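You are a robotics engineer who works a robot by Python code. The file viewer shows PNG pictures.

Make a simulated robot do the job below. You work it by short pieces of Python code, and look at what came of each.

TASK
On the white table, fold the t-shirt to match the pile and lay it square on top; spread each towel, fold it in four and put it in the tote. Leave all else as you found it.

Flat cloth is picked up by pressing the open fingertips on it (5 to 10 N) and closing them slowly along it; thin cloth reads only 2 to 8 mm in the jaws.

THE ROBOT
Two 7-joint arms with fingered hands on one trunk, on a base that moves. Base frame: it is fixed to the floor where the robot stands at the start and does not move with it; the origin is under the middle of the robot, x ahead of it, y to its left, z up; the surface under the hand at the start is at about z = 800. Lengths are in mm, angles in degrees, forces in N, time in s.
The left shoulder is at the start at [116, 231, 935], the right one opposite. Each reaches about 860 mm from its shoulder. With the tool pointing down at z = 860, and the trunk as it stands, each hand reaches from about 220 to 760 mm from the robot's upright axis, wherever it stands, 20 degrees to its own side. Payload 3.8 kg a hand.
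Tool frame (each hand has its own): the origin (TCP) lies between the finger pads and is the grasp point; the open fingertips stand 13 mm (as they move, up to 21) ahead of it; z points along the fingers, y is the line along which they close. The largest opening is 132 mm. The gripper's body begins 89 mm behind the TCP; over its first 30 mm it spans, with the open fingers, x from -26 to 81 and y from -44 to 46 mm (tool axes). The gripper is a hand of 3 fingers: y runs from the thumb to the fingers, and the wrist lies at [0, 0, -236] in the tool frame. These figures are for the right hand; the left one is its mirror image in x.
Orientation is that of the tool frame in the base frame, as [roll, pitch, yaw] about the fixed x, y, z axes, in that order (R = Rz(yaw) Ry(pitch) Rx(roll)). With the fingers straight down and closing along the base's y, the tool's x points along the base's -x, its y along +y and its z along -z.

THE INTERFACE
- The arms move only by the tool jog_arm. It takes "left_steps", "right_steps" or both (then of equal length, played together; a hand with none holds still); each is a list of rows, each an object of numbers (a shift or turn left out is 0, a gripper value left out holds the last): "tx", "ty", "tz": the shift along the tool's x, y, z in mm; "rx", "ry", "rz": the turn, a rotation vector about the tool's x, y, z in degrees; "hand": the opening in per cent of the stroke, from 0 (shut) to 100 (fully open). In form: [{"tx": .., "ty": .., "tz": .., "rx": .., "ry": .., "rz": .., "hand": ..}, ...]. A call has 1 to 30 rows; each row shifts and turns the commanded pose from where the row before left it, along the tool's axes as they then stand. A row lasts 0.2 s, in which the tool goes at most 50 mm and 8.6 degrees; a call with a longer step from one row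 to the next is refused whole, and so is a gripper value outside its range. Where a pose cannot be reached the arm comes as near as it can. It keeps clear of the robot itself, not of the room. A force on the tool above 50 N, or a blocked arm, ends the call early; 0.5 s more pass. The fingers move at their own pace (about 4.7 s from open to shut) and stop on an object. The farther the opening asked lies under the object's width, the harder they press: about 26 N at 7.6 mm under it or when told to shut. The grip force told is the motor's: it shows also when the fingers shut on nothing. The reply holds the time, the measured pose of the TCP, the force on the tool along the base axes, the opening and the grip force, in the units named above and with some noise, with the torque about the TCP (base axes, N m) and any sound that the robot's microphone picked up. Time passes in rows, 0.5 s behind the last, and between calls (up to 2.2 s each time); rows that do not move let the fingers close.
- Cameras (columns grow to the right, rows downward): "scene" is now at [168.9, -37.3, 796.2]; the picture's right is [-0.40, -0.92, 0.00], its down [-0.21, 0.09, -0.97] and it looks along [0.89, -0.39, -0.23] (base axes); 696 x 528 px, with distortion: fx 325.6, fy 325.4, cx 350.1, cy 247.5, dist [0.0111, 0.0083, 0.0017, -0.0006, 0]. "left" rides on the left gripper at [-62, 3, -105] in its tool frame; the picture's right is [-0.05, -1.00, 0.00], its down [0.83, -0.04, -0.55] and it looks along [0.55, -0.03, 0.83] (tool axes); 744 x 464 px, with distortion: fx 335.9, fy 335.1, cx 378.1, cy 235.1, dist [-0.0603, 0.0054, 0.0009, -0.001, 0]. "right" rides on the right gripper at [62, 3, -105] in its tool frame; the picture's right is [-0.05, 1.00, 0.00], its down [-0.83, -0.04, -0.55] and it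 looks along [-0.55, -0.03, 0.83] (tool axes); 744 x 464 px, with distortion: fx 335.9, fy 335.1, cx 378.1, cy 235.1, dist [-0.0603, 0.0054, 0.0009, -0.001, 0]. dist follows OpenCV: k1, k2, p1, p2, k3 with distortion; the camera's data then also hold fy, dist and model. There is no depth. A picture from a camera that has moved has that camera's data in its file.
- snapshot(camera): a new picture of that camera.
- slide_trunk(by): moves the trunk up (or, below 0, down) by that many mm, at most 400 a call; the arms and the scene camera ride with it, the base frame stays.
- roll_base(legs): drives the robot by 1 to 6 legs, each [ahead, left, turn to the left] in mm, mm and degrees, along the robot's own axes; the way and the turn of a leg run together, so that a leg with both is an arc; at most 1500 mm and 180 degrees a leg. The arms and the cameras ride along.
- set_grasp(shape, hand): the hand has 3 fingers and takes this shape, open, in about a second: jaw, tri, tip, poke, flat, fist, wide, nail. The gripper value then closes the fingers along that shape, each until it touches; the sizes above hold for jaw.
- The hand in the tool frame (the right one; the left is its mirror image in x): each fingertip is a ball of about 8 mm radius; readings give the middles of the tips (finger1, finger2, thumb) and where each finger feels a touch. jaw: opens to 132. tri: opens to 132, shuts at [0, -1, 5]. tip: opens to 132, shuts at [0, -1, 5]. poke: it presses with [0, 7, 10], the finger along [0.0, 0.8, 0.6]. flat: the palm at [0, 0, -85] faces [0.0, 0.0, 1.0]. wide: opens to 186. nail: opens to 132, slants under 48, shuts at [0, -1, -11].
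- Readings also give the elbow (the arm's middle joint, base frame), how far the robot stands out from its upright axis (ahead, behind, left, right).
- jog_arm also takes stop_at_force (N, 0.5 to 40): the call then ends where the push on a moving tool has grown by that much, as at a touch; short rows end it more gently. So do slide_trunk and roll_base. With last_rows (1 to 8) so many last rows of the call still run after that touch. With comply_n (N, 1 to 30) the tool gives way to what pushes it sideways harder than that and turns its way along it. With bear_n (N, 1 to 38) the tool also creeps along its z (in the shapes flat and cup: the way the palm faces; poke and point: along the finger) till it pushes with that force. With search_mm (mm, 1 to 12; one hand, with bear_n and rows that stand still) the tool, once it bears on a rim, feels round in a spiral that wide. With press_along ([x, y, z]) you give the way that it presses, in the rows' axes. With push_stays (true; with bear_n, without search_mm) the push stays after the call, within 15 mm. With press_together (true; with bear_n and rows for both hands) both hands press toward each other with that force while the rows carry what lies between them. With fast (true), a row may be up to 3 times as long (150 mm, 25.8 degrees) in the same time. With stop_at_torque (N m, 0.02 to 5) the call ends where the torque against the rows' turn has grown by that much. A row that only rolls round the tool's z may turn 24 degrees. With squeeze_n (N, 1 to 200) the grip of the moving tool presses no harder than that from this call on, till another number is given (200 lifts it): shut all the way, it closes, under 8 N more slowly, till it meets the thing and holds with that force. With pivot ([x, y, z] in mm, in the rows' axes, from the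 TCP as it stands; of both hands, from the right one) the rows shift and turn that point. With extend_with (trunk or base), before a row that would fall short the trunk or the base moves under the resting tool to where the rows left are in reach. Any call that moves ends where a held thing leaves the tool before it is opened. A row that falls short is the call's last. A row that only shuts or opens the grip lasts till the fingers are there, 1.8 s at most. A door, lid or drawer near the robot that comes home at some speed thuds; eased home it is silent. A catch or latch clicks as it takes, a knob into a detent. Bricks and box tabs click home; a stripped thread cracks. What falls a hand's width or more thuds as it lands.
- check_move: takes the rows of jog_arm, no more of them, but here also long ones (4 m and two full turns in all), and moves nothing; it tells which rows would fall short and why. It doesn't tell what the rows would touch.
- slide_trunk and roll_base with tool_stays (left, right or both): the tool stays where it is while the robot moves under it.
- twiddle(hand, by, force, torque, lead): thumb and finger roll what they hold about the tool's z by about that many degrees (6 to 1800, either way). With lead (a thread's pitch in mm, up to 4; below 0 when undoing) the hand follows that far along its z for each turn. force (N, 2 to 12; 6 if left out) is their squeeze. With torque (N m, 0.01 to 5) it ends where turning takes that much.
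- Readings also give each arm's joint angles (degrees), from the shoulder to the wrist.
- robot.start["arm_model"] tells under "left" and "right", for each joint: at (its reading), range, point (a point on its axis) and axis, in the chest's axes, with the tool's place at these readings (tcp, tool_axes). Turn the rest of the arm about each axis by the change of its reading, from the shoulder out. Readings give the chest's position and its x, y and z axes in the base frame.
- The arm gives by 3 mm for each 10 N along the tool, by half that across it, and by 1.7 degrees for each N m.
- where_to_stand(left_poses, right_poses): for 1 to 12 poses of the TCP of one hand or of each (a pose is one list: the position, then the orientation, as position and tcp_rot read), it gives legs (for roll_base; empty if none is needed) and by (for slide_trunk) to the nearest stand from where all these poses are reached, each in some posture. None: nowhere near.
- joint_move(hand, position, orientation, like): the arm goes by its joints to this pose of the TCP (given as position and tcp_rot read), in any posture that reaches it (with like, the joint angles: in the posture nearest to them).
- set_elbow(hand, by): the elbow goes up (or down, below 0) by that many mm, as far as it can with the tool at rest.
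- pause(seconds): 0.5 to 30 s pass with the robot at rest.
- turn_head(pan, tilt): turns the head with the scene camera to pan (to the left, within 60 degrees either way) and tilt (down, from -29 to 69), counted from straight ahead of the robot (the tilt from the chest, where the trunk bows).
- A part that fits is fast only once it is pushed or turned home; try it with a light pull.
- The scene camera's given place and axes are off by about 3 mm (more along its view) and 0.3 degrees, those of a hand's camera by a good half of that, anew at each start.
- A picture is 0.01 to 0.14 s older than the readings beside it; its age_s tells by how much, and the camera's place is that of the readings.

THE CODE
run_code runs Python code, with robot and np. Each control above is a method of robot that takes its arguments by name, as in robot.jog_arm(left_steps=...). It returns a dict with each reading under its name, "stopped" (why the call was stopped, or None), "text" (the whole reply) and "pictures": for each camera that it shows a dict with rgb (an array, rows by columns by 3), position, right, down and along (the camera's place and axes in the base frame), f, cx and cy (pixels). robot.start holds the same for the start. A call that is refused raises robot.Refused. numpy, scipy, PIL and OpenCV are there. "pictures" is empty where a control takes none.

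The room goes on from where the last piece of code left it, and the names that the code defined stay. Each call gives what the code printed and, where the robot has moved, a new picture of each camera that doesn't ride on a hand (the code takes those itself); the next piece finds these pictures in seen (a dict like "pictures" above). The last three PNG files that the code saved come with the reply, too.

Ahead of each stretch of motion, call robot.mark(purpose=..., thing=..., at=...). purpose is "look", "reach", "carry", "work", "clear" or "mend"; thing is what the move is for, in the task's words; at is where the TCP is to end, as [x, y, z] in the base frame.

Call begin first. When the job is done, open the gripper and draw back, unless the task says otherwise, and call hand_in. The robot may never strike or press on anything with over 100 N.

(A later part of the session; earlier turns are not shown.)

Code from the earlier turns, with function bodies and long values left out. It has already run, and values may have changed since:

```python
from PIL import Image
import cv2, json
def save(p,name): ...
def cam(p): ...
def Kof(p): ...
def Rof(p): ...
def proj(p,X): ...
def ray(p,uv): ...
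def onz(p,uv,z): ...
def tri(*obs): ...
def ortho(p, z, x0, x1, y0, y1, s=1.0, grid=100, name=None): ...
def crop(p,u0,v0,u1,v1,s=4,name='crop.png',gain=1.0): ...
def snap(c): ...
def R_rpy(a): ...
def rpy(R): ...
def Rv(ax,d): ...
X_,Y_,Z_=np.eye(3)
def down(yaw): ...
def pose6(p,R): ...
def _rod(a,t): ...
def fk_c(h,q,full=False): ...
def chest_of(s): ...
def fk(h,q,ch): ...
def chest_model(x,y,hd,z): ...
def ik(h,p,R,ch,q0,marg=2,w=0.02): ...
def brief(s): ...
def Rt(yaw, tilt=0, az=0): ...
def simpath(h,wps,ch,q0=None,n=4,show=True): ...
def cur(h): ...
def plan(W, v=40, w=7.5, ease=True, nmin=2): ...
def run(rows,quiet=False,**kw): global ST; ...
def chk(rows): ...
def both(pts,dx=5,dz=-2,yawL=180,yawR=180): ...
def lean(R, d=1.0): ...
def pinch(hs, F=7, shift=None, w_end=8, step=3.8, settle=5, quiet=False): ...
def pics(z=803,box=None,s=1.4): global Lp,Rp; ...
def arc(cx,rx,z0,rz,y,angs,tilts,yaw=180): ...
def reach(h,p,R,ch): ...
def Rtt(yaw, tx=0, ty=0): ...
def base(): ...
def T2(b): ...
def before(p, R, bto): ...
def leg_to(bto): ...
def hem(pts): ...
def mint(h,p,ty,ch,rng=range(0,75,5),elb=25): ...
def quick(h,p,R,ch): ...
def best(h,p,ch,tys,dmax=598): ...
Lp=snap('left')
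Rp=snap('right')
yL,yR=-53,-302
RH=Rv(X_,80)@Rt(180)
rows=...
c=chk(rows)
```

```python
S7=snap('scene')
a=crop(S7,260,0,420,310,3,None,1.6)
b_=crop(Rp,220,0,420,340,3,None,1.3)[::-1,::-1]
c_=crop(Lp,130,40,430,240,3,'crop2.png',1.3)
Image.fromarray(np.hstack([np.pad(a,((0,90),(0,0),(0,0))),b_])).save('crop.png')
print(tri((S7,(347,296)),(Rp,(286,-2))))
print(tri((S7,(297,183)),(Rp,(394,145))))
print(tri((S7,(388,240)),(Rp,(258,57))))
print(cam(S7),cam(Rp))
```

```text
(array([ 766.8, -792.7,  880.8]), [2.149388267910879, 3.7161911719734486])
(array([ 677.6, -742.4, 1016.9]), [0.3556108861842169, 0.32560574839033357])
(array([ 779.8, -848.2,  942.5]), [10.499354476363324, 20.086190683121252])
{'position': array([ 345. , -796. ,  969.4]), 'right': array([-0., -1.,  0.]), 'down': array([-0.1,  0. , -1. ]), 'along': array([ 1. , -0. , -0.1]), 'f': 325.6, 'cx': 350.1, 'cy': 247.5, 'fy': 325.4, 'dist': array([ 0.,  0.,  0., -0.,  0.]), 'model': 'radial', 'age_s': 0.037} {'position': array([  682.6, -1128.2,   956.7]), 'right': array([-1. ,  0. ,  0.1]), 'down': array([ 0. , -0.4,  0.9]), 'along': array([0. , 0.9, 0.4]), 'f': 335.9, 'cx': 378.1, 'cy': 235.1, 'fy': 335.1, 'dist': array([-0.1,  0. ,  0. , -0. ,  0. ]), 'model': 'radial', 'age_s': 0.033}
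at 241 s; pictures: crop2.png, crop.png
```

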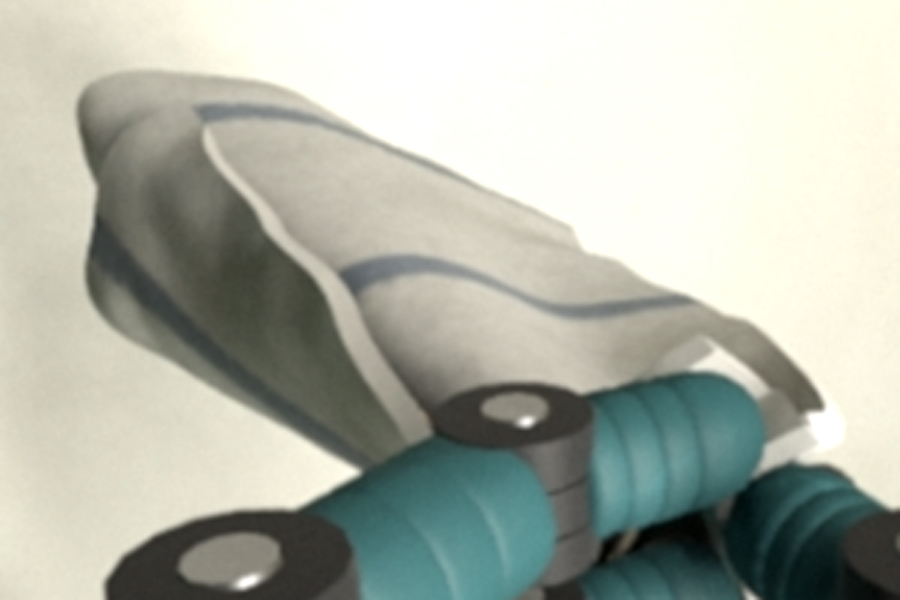

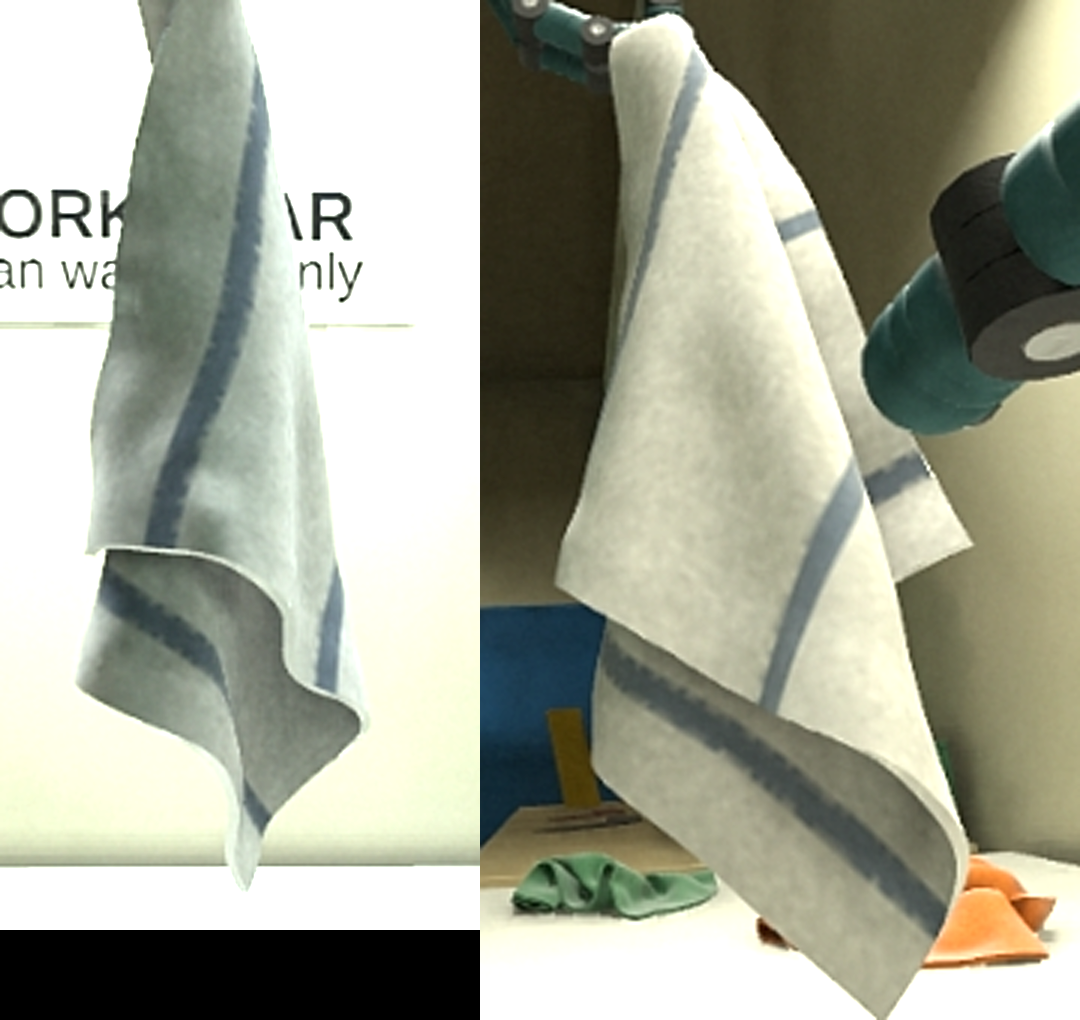

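```python
rows=plan({'left':[([700,-740,1225],Rv(Z_,-85)@Rt(180,40))]},v=25,w=6)
c=chk(rows)
if 'every row' in c['text']: run(rows)
def look2(box1=(240,0,460,340),box2=(220,0,460,380)):
    global S7
    pics();S7=snap('scene')
    a=crop(S7,*box1,3,None,1.5);b_=crop(Rp,*box2,3,None,1.2)
    H=max(len(a),len(b_))
    Image.fromarray(np.hstack([np.pad(a,((0,H-len(a)),(0,0),(0,0))),np.pad(b_,((0,H-len(b_)),(0,0),(0,0)))])).save('crop.png')
robot.pause(seconds=0.6)
look2()
```

```text
15 rows: every row is in reach
left fingertips at the last pose, as now bent (base frame): [[712.0, -737.0, 1219.0], [688.0, -737.0, 1218.0], [701.0, -747.0, 1229.0]]
t=244.0 stopped=None base=[157.6, -801.2, -0.1] chest=[200.5, -795.9, 1072.3] bow=26.9
 left: p=[700.0, -740.4, 1225.2] rot=[-140.1, 0.2, -174.8] F=[0.0, -1.0, -0.2] w=5.8 gf=25.7 q=[133.4, 58.2, -54.3, 69.1, -56.5, 93.5, -27.8]
 right: p=[688.6, -1014.3, 999.3] rot=[179.5, 80.0, -91.5] F=[0.3, 2.1, 2.7] w=59.4 gf=0.1 q=[60.9, 77.6, -25.0, 86.1, 156.9, -71.8, -169.7]
left joints allow a turn about the tool's z of: [150.0, -220.0]
at 245 s; pictures: scene, hands.png, crop.png
```

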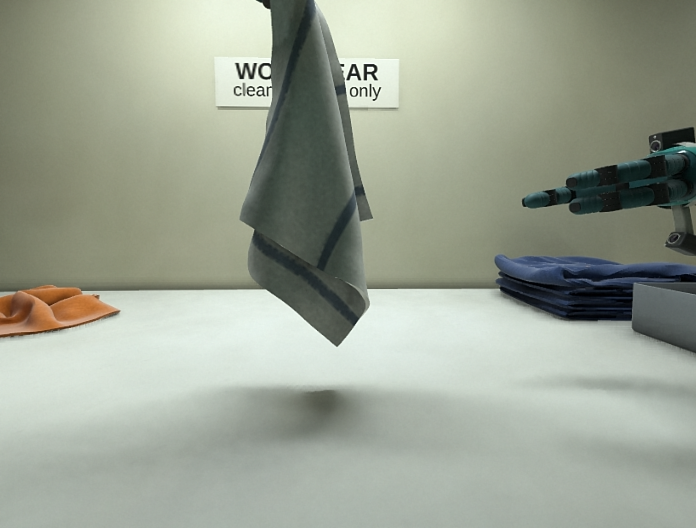

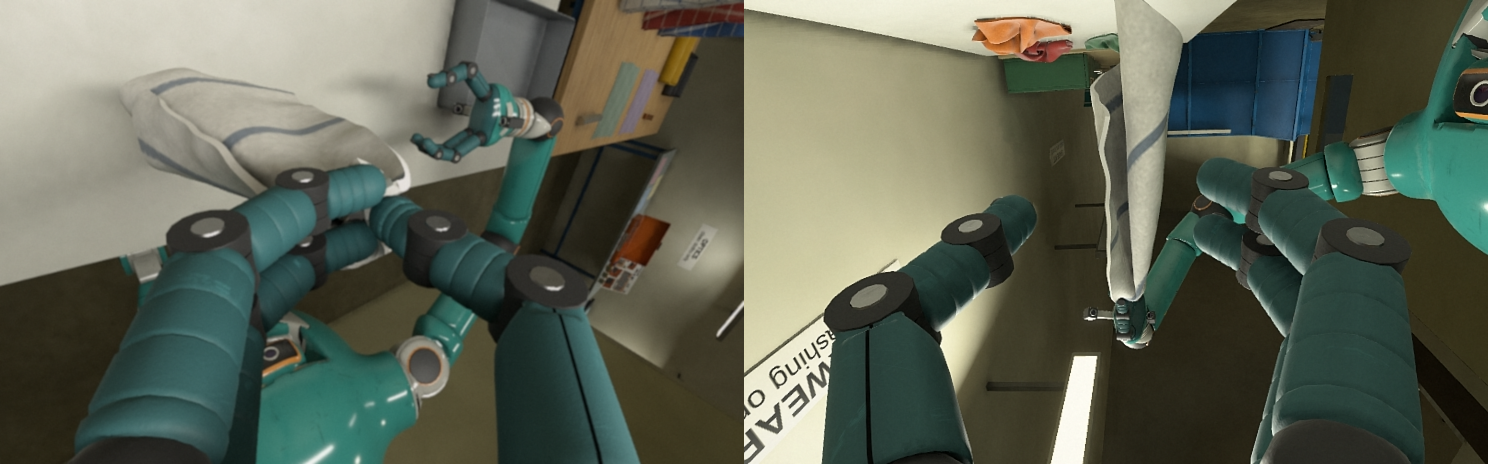

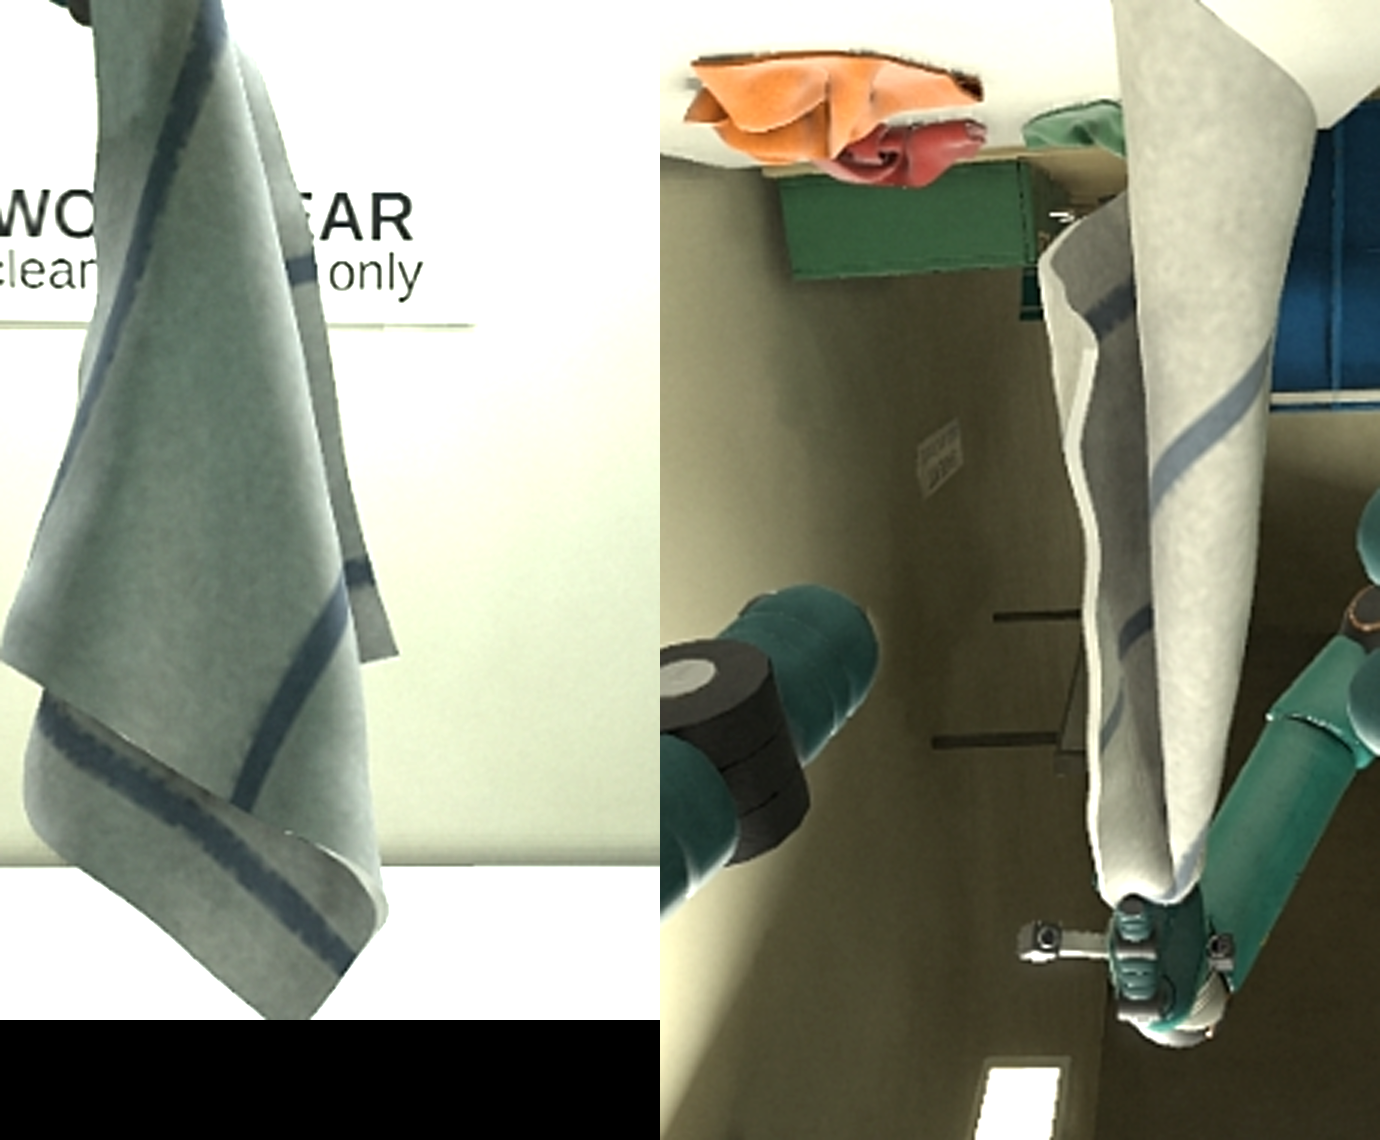

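```python
print('B',tri((S7,(373,218.3)),(Rp,(362.7,116.7))))
print('AB edge at stripe',tri((S7,(364,188)),(Rp,(358,153))))
print('AB edge mid stripe',tri((S7,(345,88)),(Rp,(364,251))))
print('lobe low',tri((S7,(369,303)),(Rp,(385,-8))))
print('lobe at stripe',tri((S7,(355.5,198)),(Rp,(392,152))))
print('BD curve',tri((S7,(345,226)),(Rp,(347.5,87))))
crop(Rp,330,50,420,190,8,'crop2.png',1.3);
```

```text
B (array([ 704.9, -821.3,  980.6]), [1.8263125892669883, 2.396604623936911])
AB edge at stripe (array([ 712.1, -811.4, 1014.2]), [2.292132978887288, 2.743199462120581])
AB edge mid stripe (array([ 715.5, -790.2, 1126.1]), [1.12746842583551, 1.0049193501715559])
lobe low (array([ 682.2, -817. ,  889.1]), [4.2249631613839504, 6.398478632727197])
lobe at stripe (array([ 681.1, -802.7, 1008.1]), [5.524500212327504, 5.988813530282963])
BD curve (array([ 719.4, -790.5,  963.9]), [9.102543163652557, 11.844462627731913])
at 245 s; pictures: crop2.png
```

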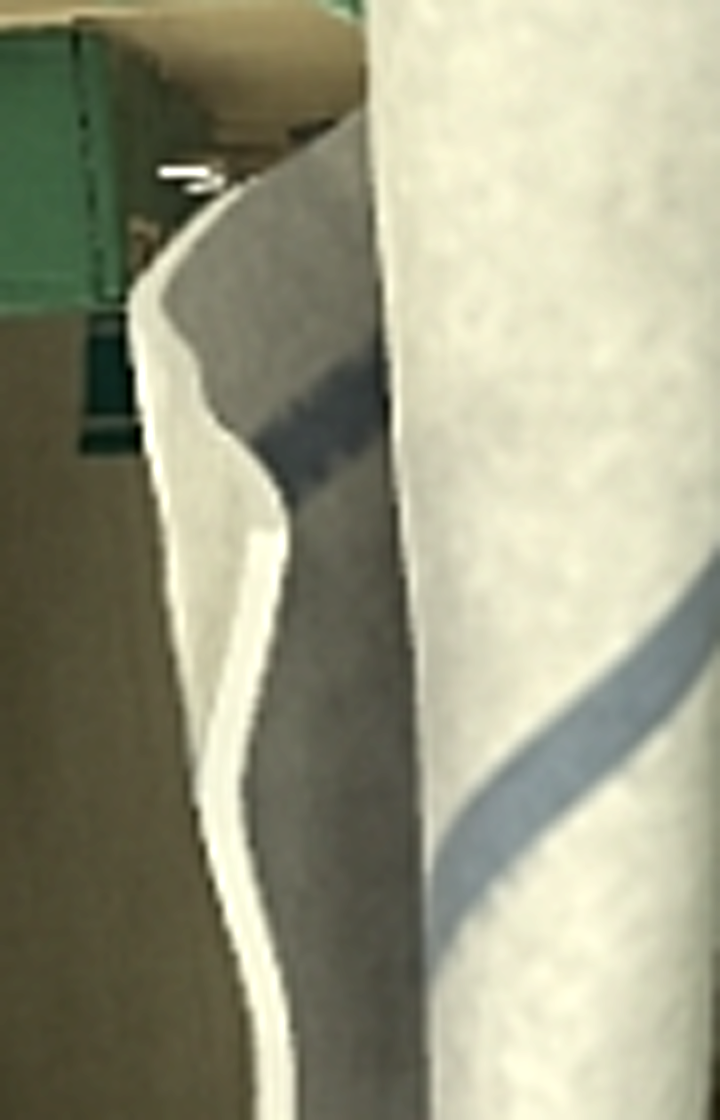

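```python
rows=plan({'right':[([717,-875,999],RH,20)]},v=25)
c=chk(rows)
if 'every row' in c['text']: run(rows)
look2((300,120,520,300),(260,60,480,330))
def mark_img(p,pts,name,s=3,box=None,gain=1.2):
    u0,v0,u1,v1=box or (0,0,p['rgb'].shape[1],p['rgb'].shape[0])
    im=np.ascontiguousarray(crop(p,u0,v0,u1,v1,s,None,gain))
    for i,uv in enumerate(proj(p,pts)):
        c_=(int((uv[0]-u0+.5)*s),int((uv[1]-v0+.5)*s));cv2.circle(im,c_,4,(255,0,0),1);cv2.putText(im,str(i),(c_[0]+5,c_[1]),0,.5,(255,0,0),1)
    Image.fromarray(im).save(name)
mark_img(Rp,[[705,-821,981],[712,-811,1014],[698,-801,986],[698,-801,1010],[740,-801,998]],'crop2.png',3,(240,60,500,330))
```

```text
7 rows: every row is in reach
right fingertips at the last pose, as now bent (base frame): [[680.0, -872.0, 987.0], [680.0, -868.0, 1010.0], [756.0, -871.0, 999.0]]
t=247.0 stopped=None base=[157.6, -801.2, -0.1] chest=[200.5, -795.9, 1072.0] bow=27.0
 left: p=[700.0, -740.5, 1225.2] rot=[-140.2, 0.2, -174.8] F=[0.2, -1.1, -0.3] w=5.8 gf=26.0 q=[134.0, 58.5, -55.5, 69.1, -55.8, 93.0, -28.0]
 right: p=[717.1, -874.5, 999.2] rot=[179.0, 80.2, -91.3] F=[0.1, 2.0, 2.5] w=25.9 gf=0.1 q=[69.1, 55.1, -20.5, 89.9, 130.7, -64.3, -150.4]
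right joints allow a turn about the tool's z of: [340.0, -30.0]
at 247 s; pictures: scene, hands.png, crop.png, crop2.png
```

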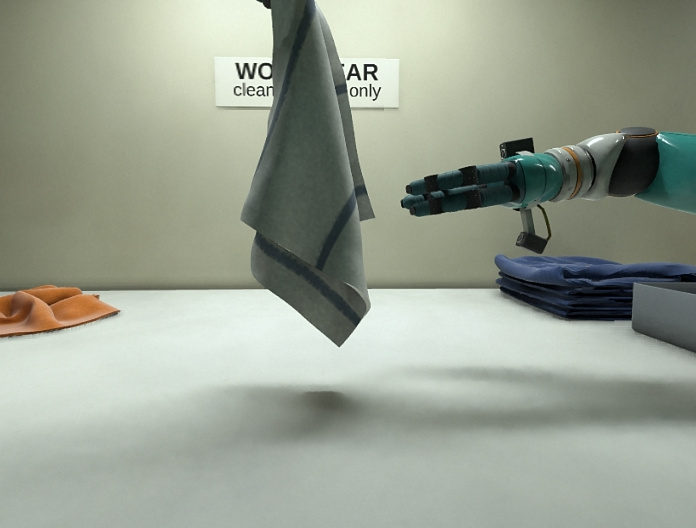

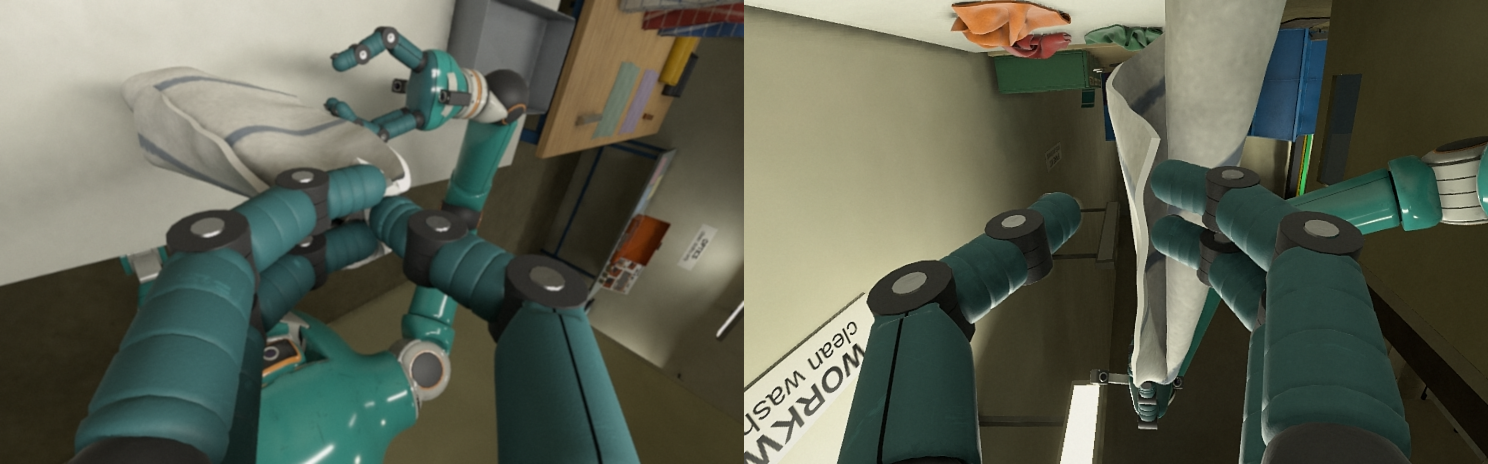

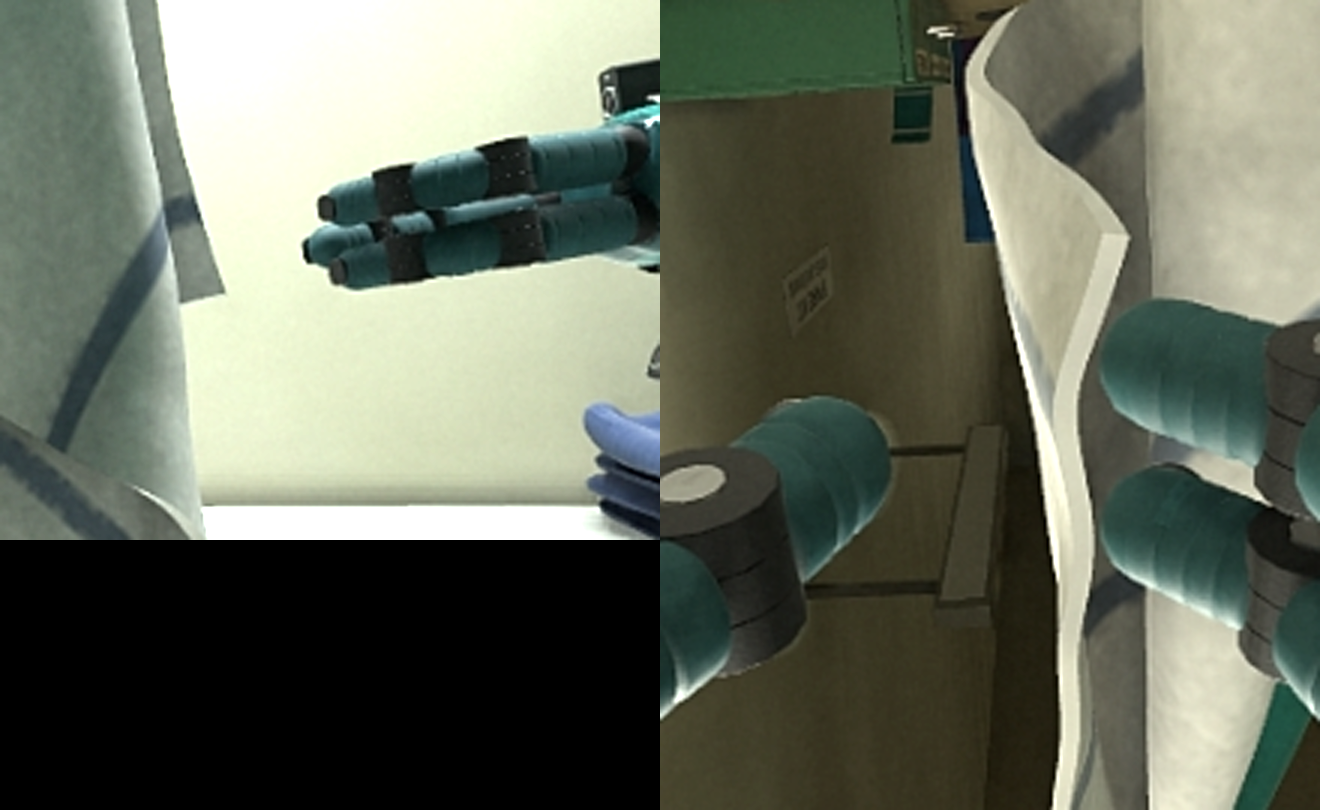

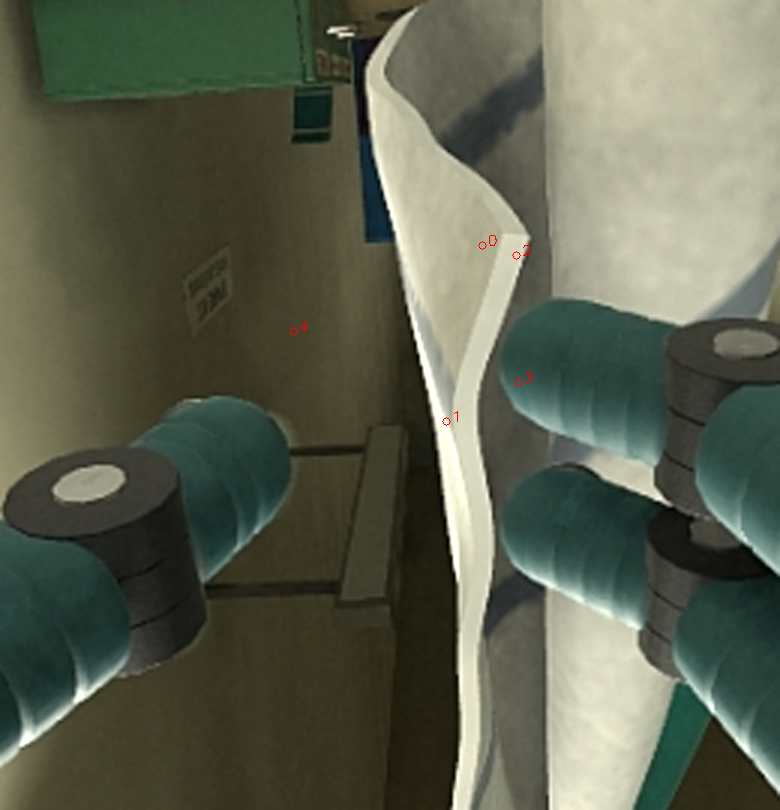

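```python
run(plan({'right':[([711,-845,1001],RH),([711,-806,1001],RH)]},v=15),quiet=True)
look2((300,120,520,300),(260,60,480,330))
```

```text
at 249 s; pictures: scene, hands.png, crop.png
```

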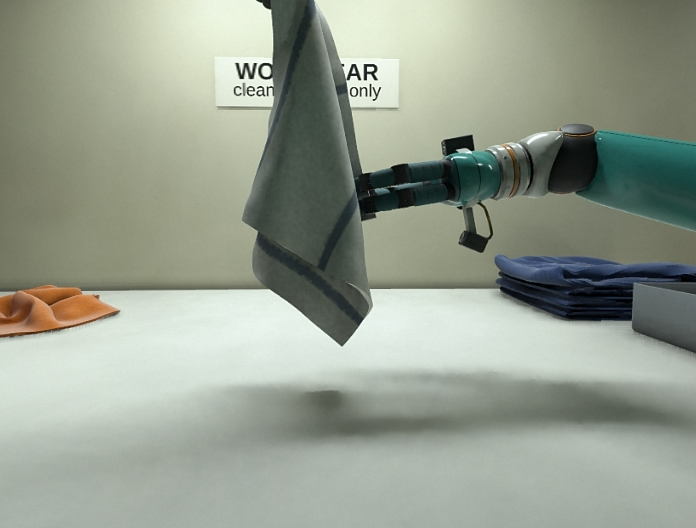

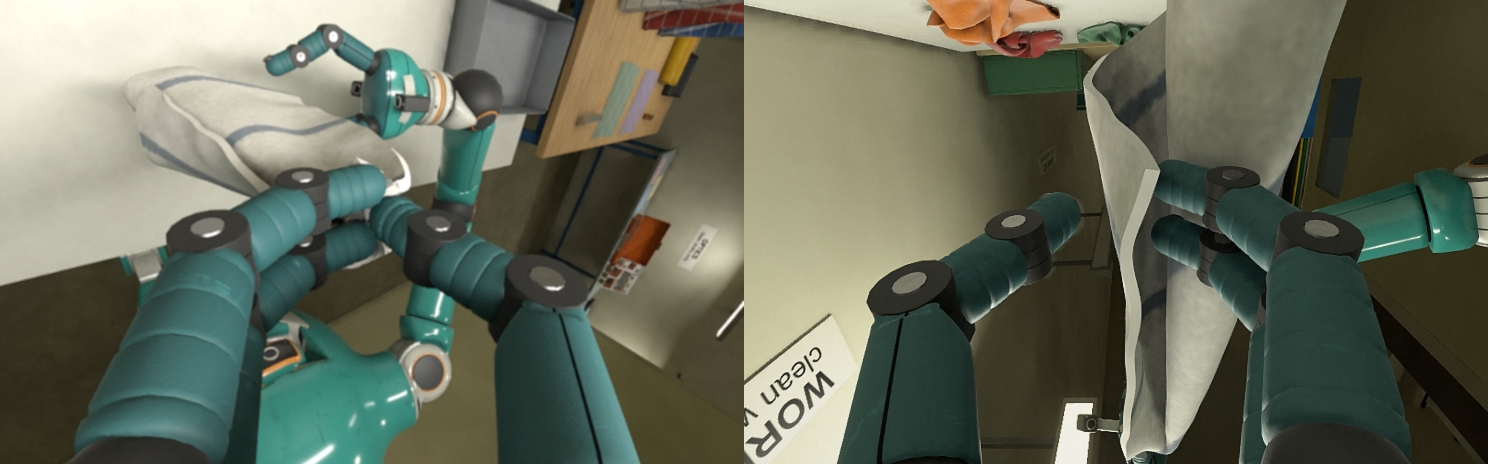

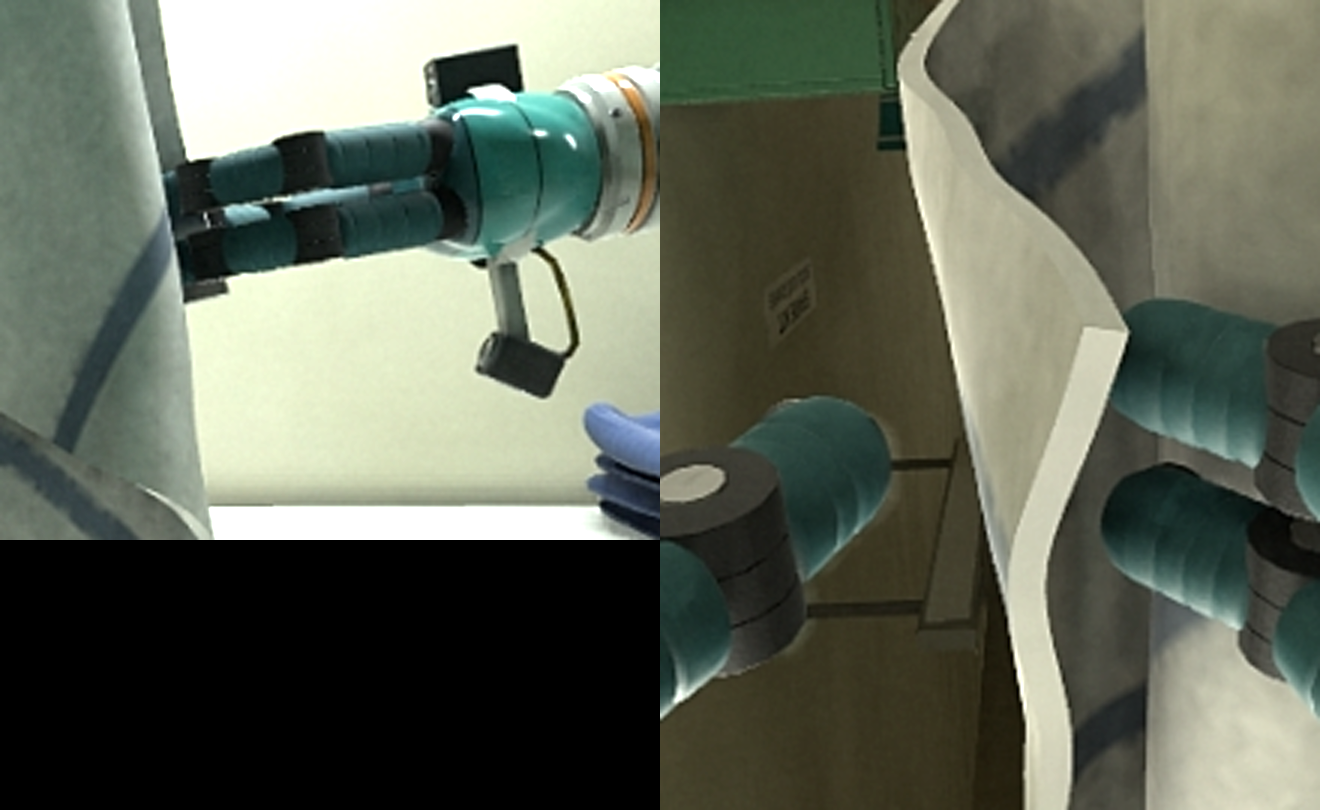

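```python
cl=[{'hand':float(g),'ty':1.0} for g in (15,10,5,0)]+[{},{}]
run({'right':cl})
robot.mark(purpose="work", thing="striped towel", at=[860,-920,1130])
rows=plan({'left':[([730,-715,1205],Rtt(92,5,-36)),([790,-695,1165],Rtt(90,12,-28)),([860,-690,1135],Rtt(90,18,-22))],
           'right':[([735,-870,1045],Rv(X_,55)@Rt(180,4)),([793,-912,1100],Rv(X_,30)@Rt(180,12)),([860,-919,1133],Rv(X_,12)@Rt(180,20))]},v=25)
c=chk(rows)
if 'every row' in c['text']: run(rows,stop_at_force=None) if False else run(rows)
robot.pause(seconds=0.5)
look2((200,20,520,340),(200,0,520,340))
```

```text
t=250.4 stopped=None base=[157.6, -801.2, -0.1] chest=[200.4, -795.8, 1072.2] bow=26.9
 left: p=[700.0, -740.4, 1225.1] rot=[-140.2, 0.2, -174.7] F=[0.1, -1.1, -0.5] w=5.8 gf=25.7 q=[133.9, 58.6, -55.5, 69.1, -55.8, 93.0, -28.0]
 right: p=[707.0, -806.5, 1000.5] rot=[-178.8, 79.9, -88.6] F=[0.1, 2.0, 2.6] w=0.0 gf=0.0 q=[73.1, 50.6, -26.3, 94.1, 124.8, -56.6, -144.8]
right joints allow a turn about the tool's z of: [340.0, -30.0]
12 rows: every row is in reach
left fingertips at the last pose, as now bent (base frame): [[872.0, -686.0, 1133.0], [849.0, -687.0, 1126.0], [860.0, -697.0, 1136.0]]
right fingertips at the last pose, as now bent (base frame): [[857.0, -929.0, 1122.0], [857.0, -905.0, 1127.0], [871.0, -918.0, 1131.0]]
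t=253.8 stopped=None base=[157.6, -801.2, -0.1] chest=[200.4, -796.0, 1073.2] bow=26.9
 left: p=[859.4, -691.7, 1134.5] rot=[-156.7, 16.6, -173.1] F=[0.0, -2.3, -0.4] w=5.4 gf=25.9 q=[133.5, 45.5, -66.2, 42.6, -78.2, 89.6, -55.1]
 right: p=[859.6, -918.2, 1133.0] rot=[-160.3, 11.7, -89.9] F=[1.2, 1.8, 0.6] w=0.0 gf=26.2 q=[132.0, 42.4, -57.1, 42.8, 84.7, -97.5, -146.4]
left joints allow a turn about the tool's z of: [110.0, -230.0] | right joints allow a turn about the tool's z of: [320.0, -20.0]
at 257 s; pictures: scene, hands.png, crop.png
```

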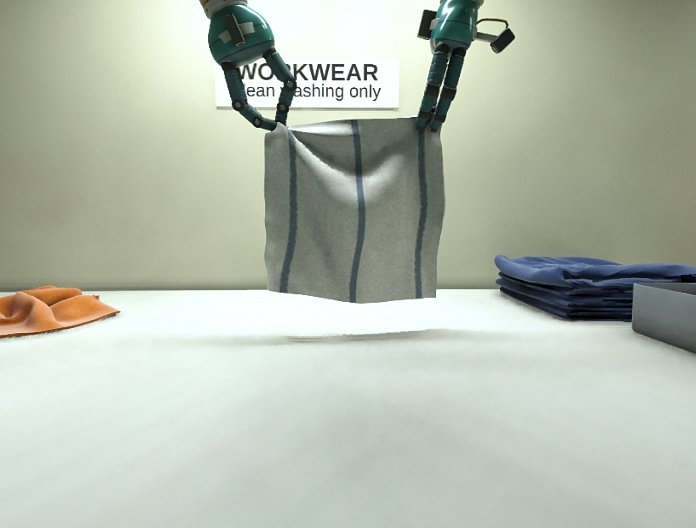

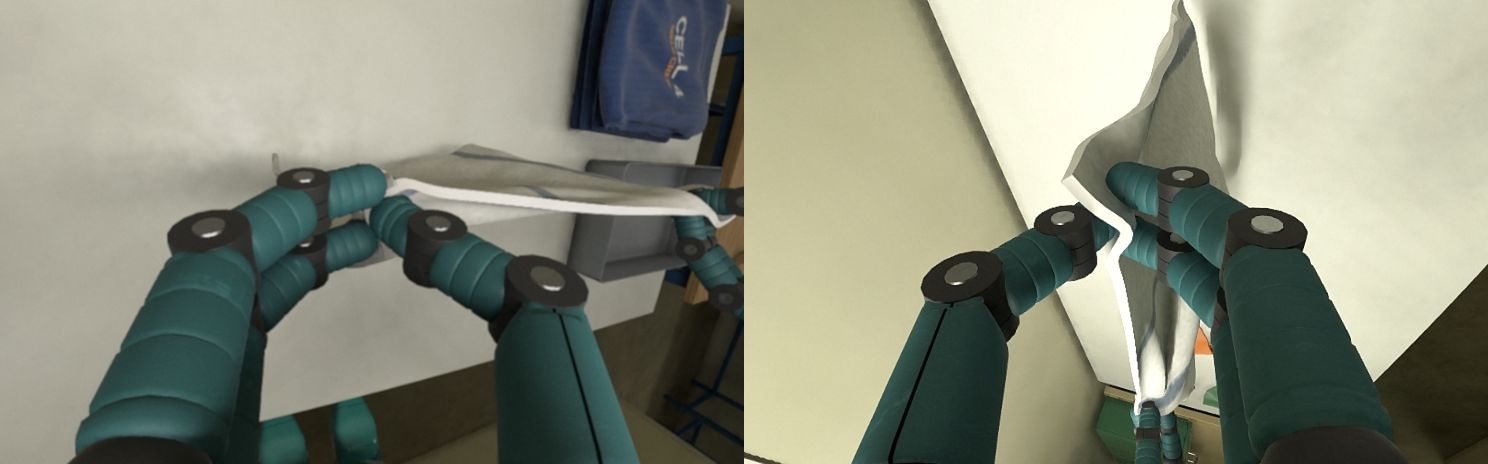

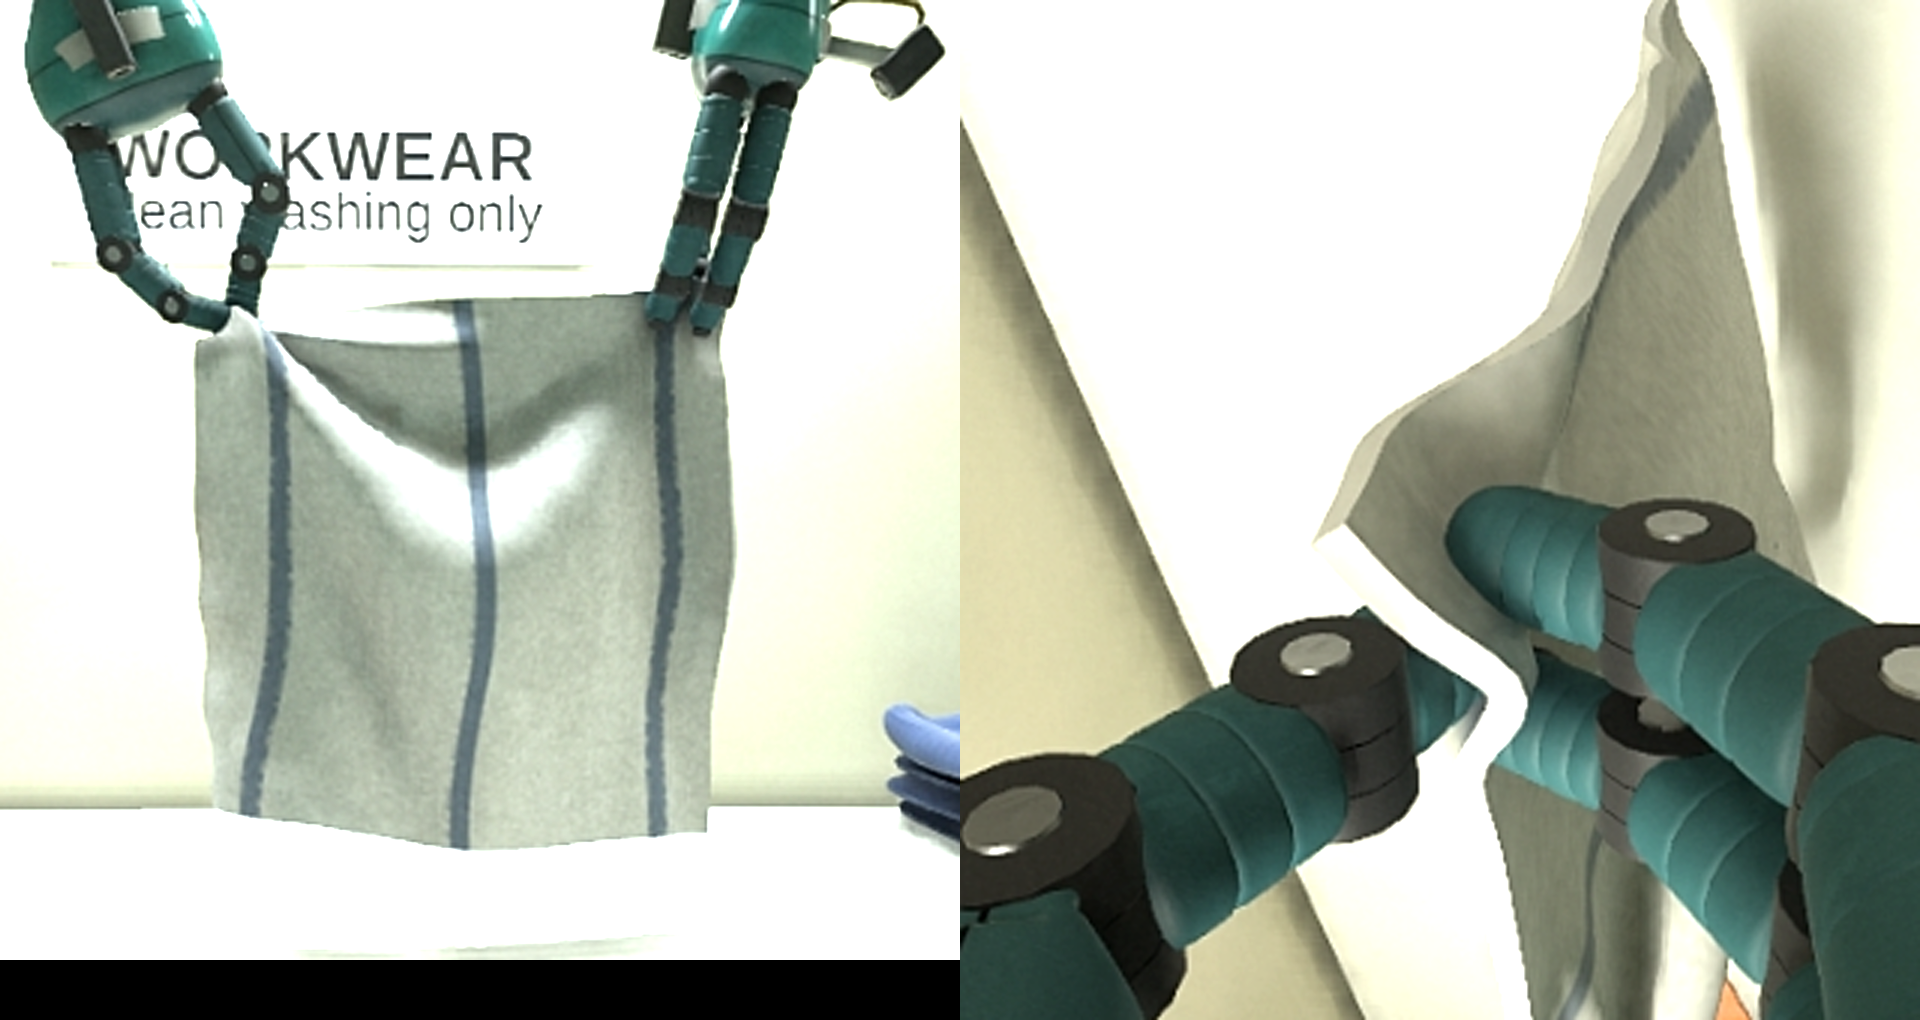

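```python
yL,yR=-691,-919
def tw(pts,dzl=-4):
    return {'left':[([x,yL,z+dzl],Rtt(90,t*.8,-20)) for x,z,t in pts],'right':[([x,yR,z],Rv(X_,10)@Rt(180,t)) for x,z,t in pts]}
rows=plan(tw([(875,1092,20),(810,1068,20),(750,1030,18),(690,975,14),(630,912,10)]),v=25)
c=chk(rows)
if 'every row' in c['text']: run(rows)
ST=robot.turn_head(pan=0,tilt=22)
pics(805,(550,900,-1020,-600),s=2.2)
```

```text
16 rows: every row is in reach
left fingertips at the last pose, as now bent (base frame): [[642.0, -686.0, 906.0], [619.0, -685.0, 902.0], [630.0, -696.0, 910.0]]
right fingertips at the last pose, as now bent (base frame): [[627.0, -929.0, 903.0], [628.0, -905.0, 907.0], [637.0, -918.0, 908.0]]
t=262.2 stopped=None base=[157.6, -801.2, -0.1] chest=[200.6, -795.9, 1072.7] bow=26.9
 left: p=[630.2, -690.2, 908.6] rot=[-159.9, 7.7, -177.4] F=[0.3, -2.1, 0.1] w=5.4 gf=25.3 q=[109.6, 74.8, -70.5, 121.2, -82.3, 67.8, -16.7]
 right: p=[631.5, -918.1, 910.7] rot=[-169.6, 10.2, -90.0] F=[0.5, 2.0, 0.4] w=0.0 gf=25.6 q=[101.8, 68.6, -57.0, 121.6, 89.7, -86.0, -102.2]
left joints allow a turn about the tool's z of: [150.0, -190.0] | right joints allow a turn about the tool's z of: [270.0, -70.0]
at 264 s; pictures: scene, hands.png, oL.png, oR.png
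```

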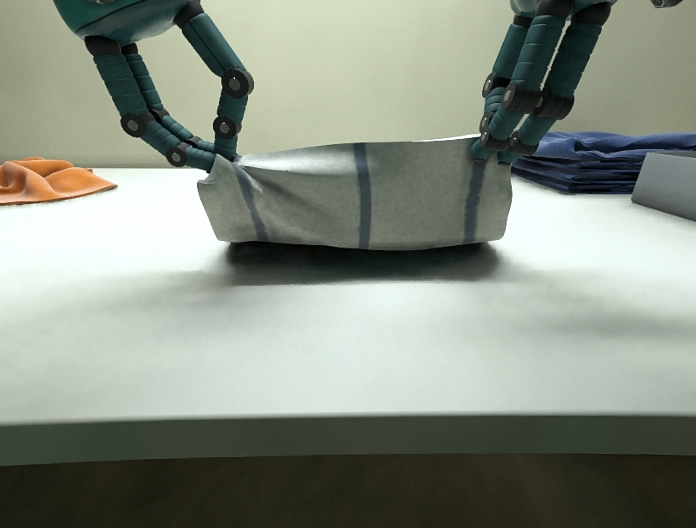

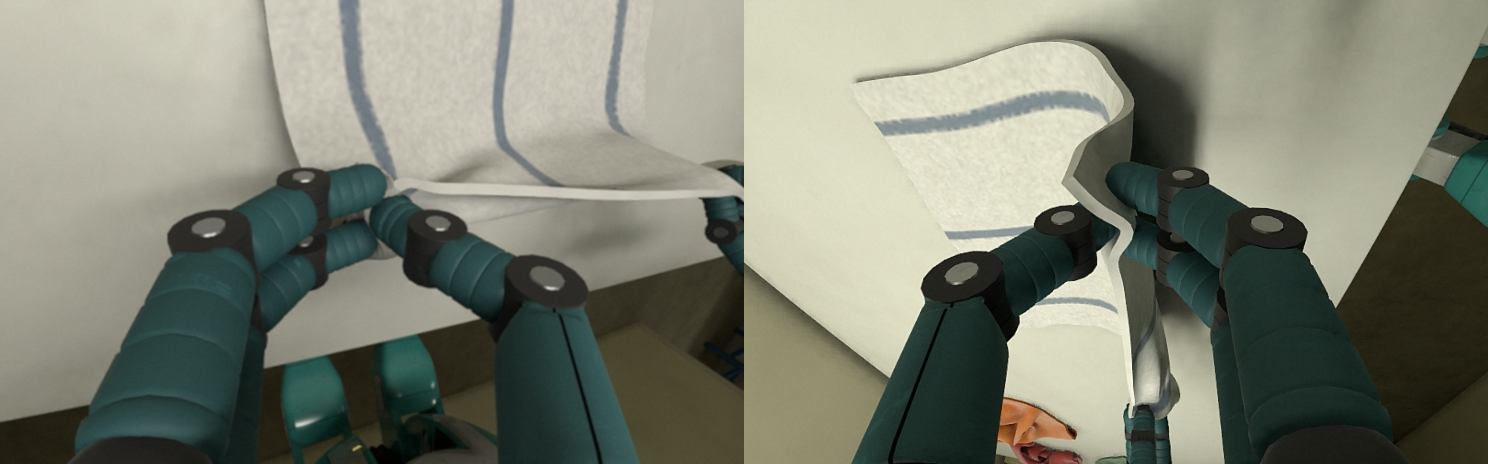

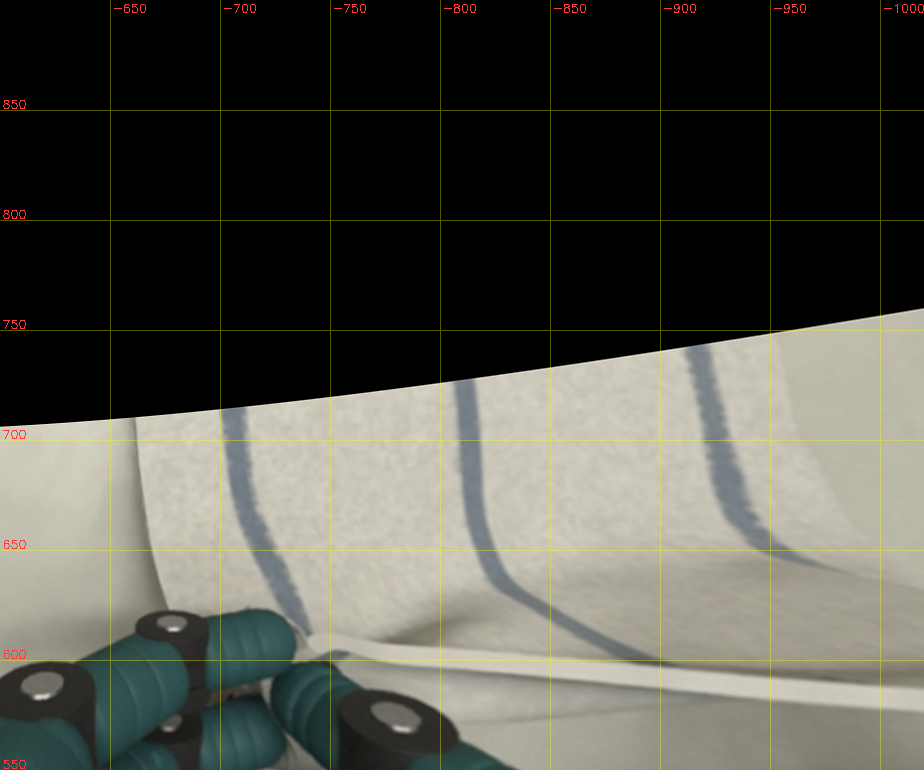

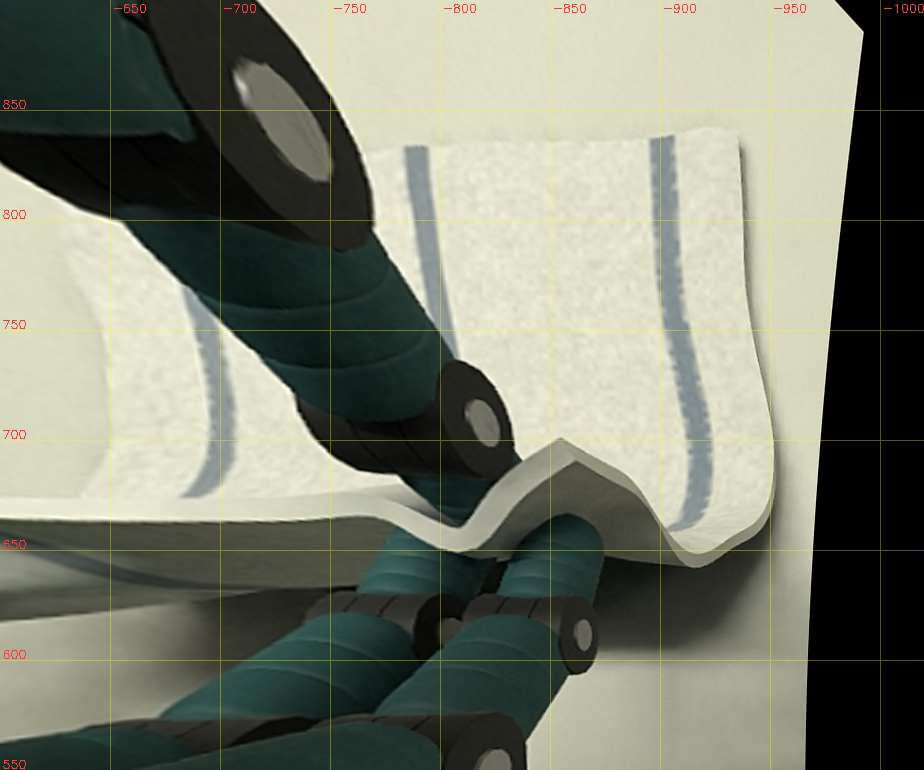

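```python
rows=plan({'left':[([685,-686,908],Rtt(91,4,-14)),([748,-682,868],Rtt(92,0,-8)),([800,-679,830],Rtt(94,-4,-3))],
           'right':[([698,-915,908],Rv(X_,6)@Rt(181,2)),([764,-911,866],Rv(X_,3)@Rt(182,-6)),([818,-908,829],Rt(184,-12))]},v=20)
c=chk(rows)
if 'every row' in c['text']: run(rows)
pics(808,(620,900,-1000,-580),s=2.2)
```

```text
12 rows: right hand would fall short: row 12 (row 12: the arm is stretched; short by 7.0 mm and 1.0 degrees; the last pose is in reach with the trunk moved by -50.0 mm; with extend_with the robot looks for a place from which the rows are in reach)
left fingertips at the last pose, as now bent (base frame): [[811.0, -672.0, 826.0], [787.0, -672.0, 827.0], [800.0, -684.0, 829.0]]
right fingertips at the last pose, as now bent (base frame): [[813.0, -920.0, 825.0], [811.0, -896.0, 824.0], [822.0, -908.0, 824.0]]
at 264 s; pictures: scene, hands.png, oL.png, oR.png
```

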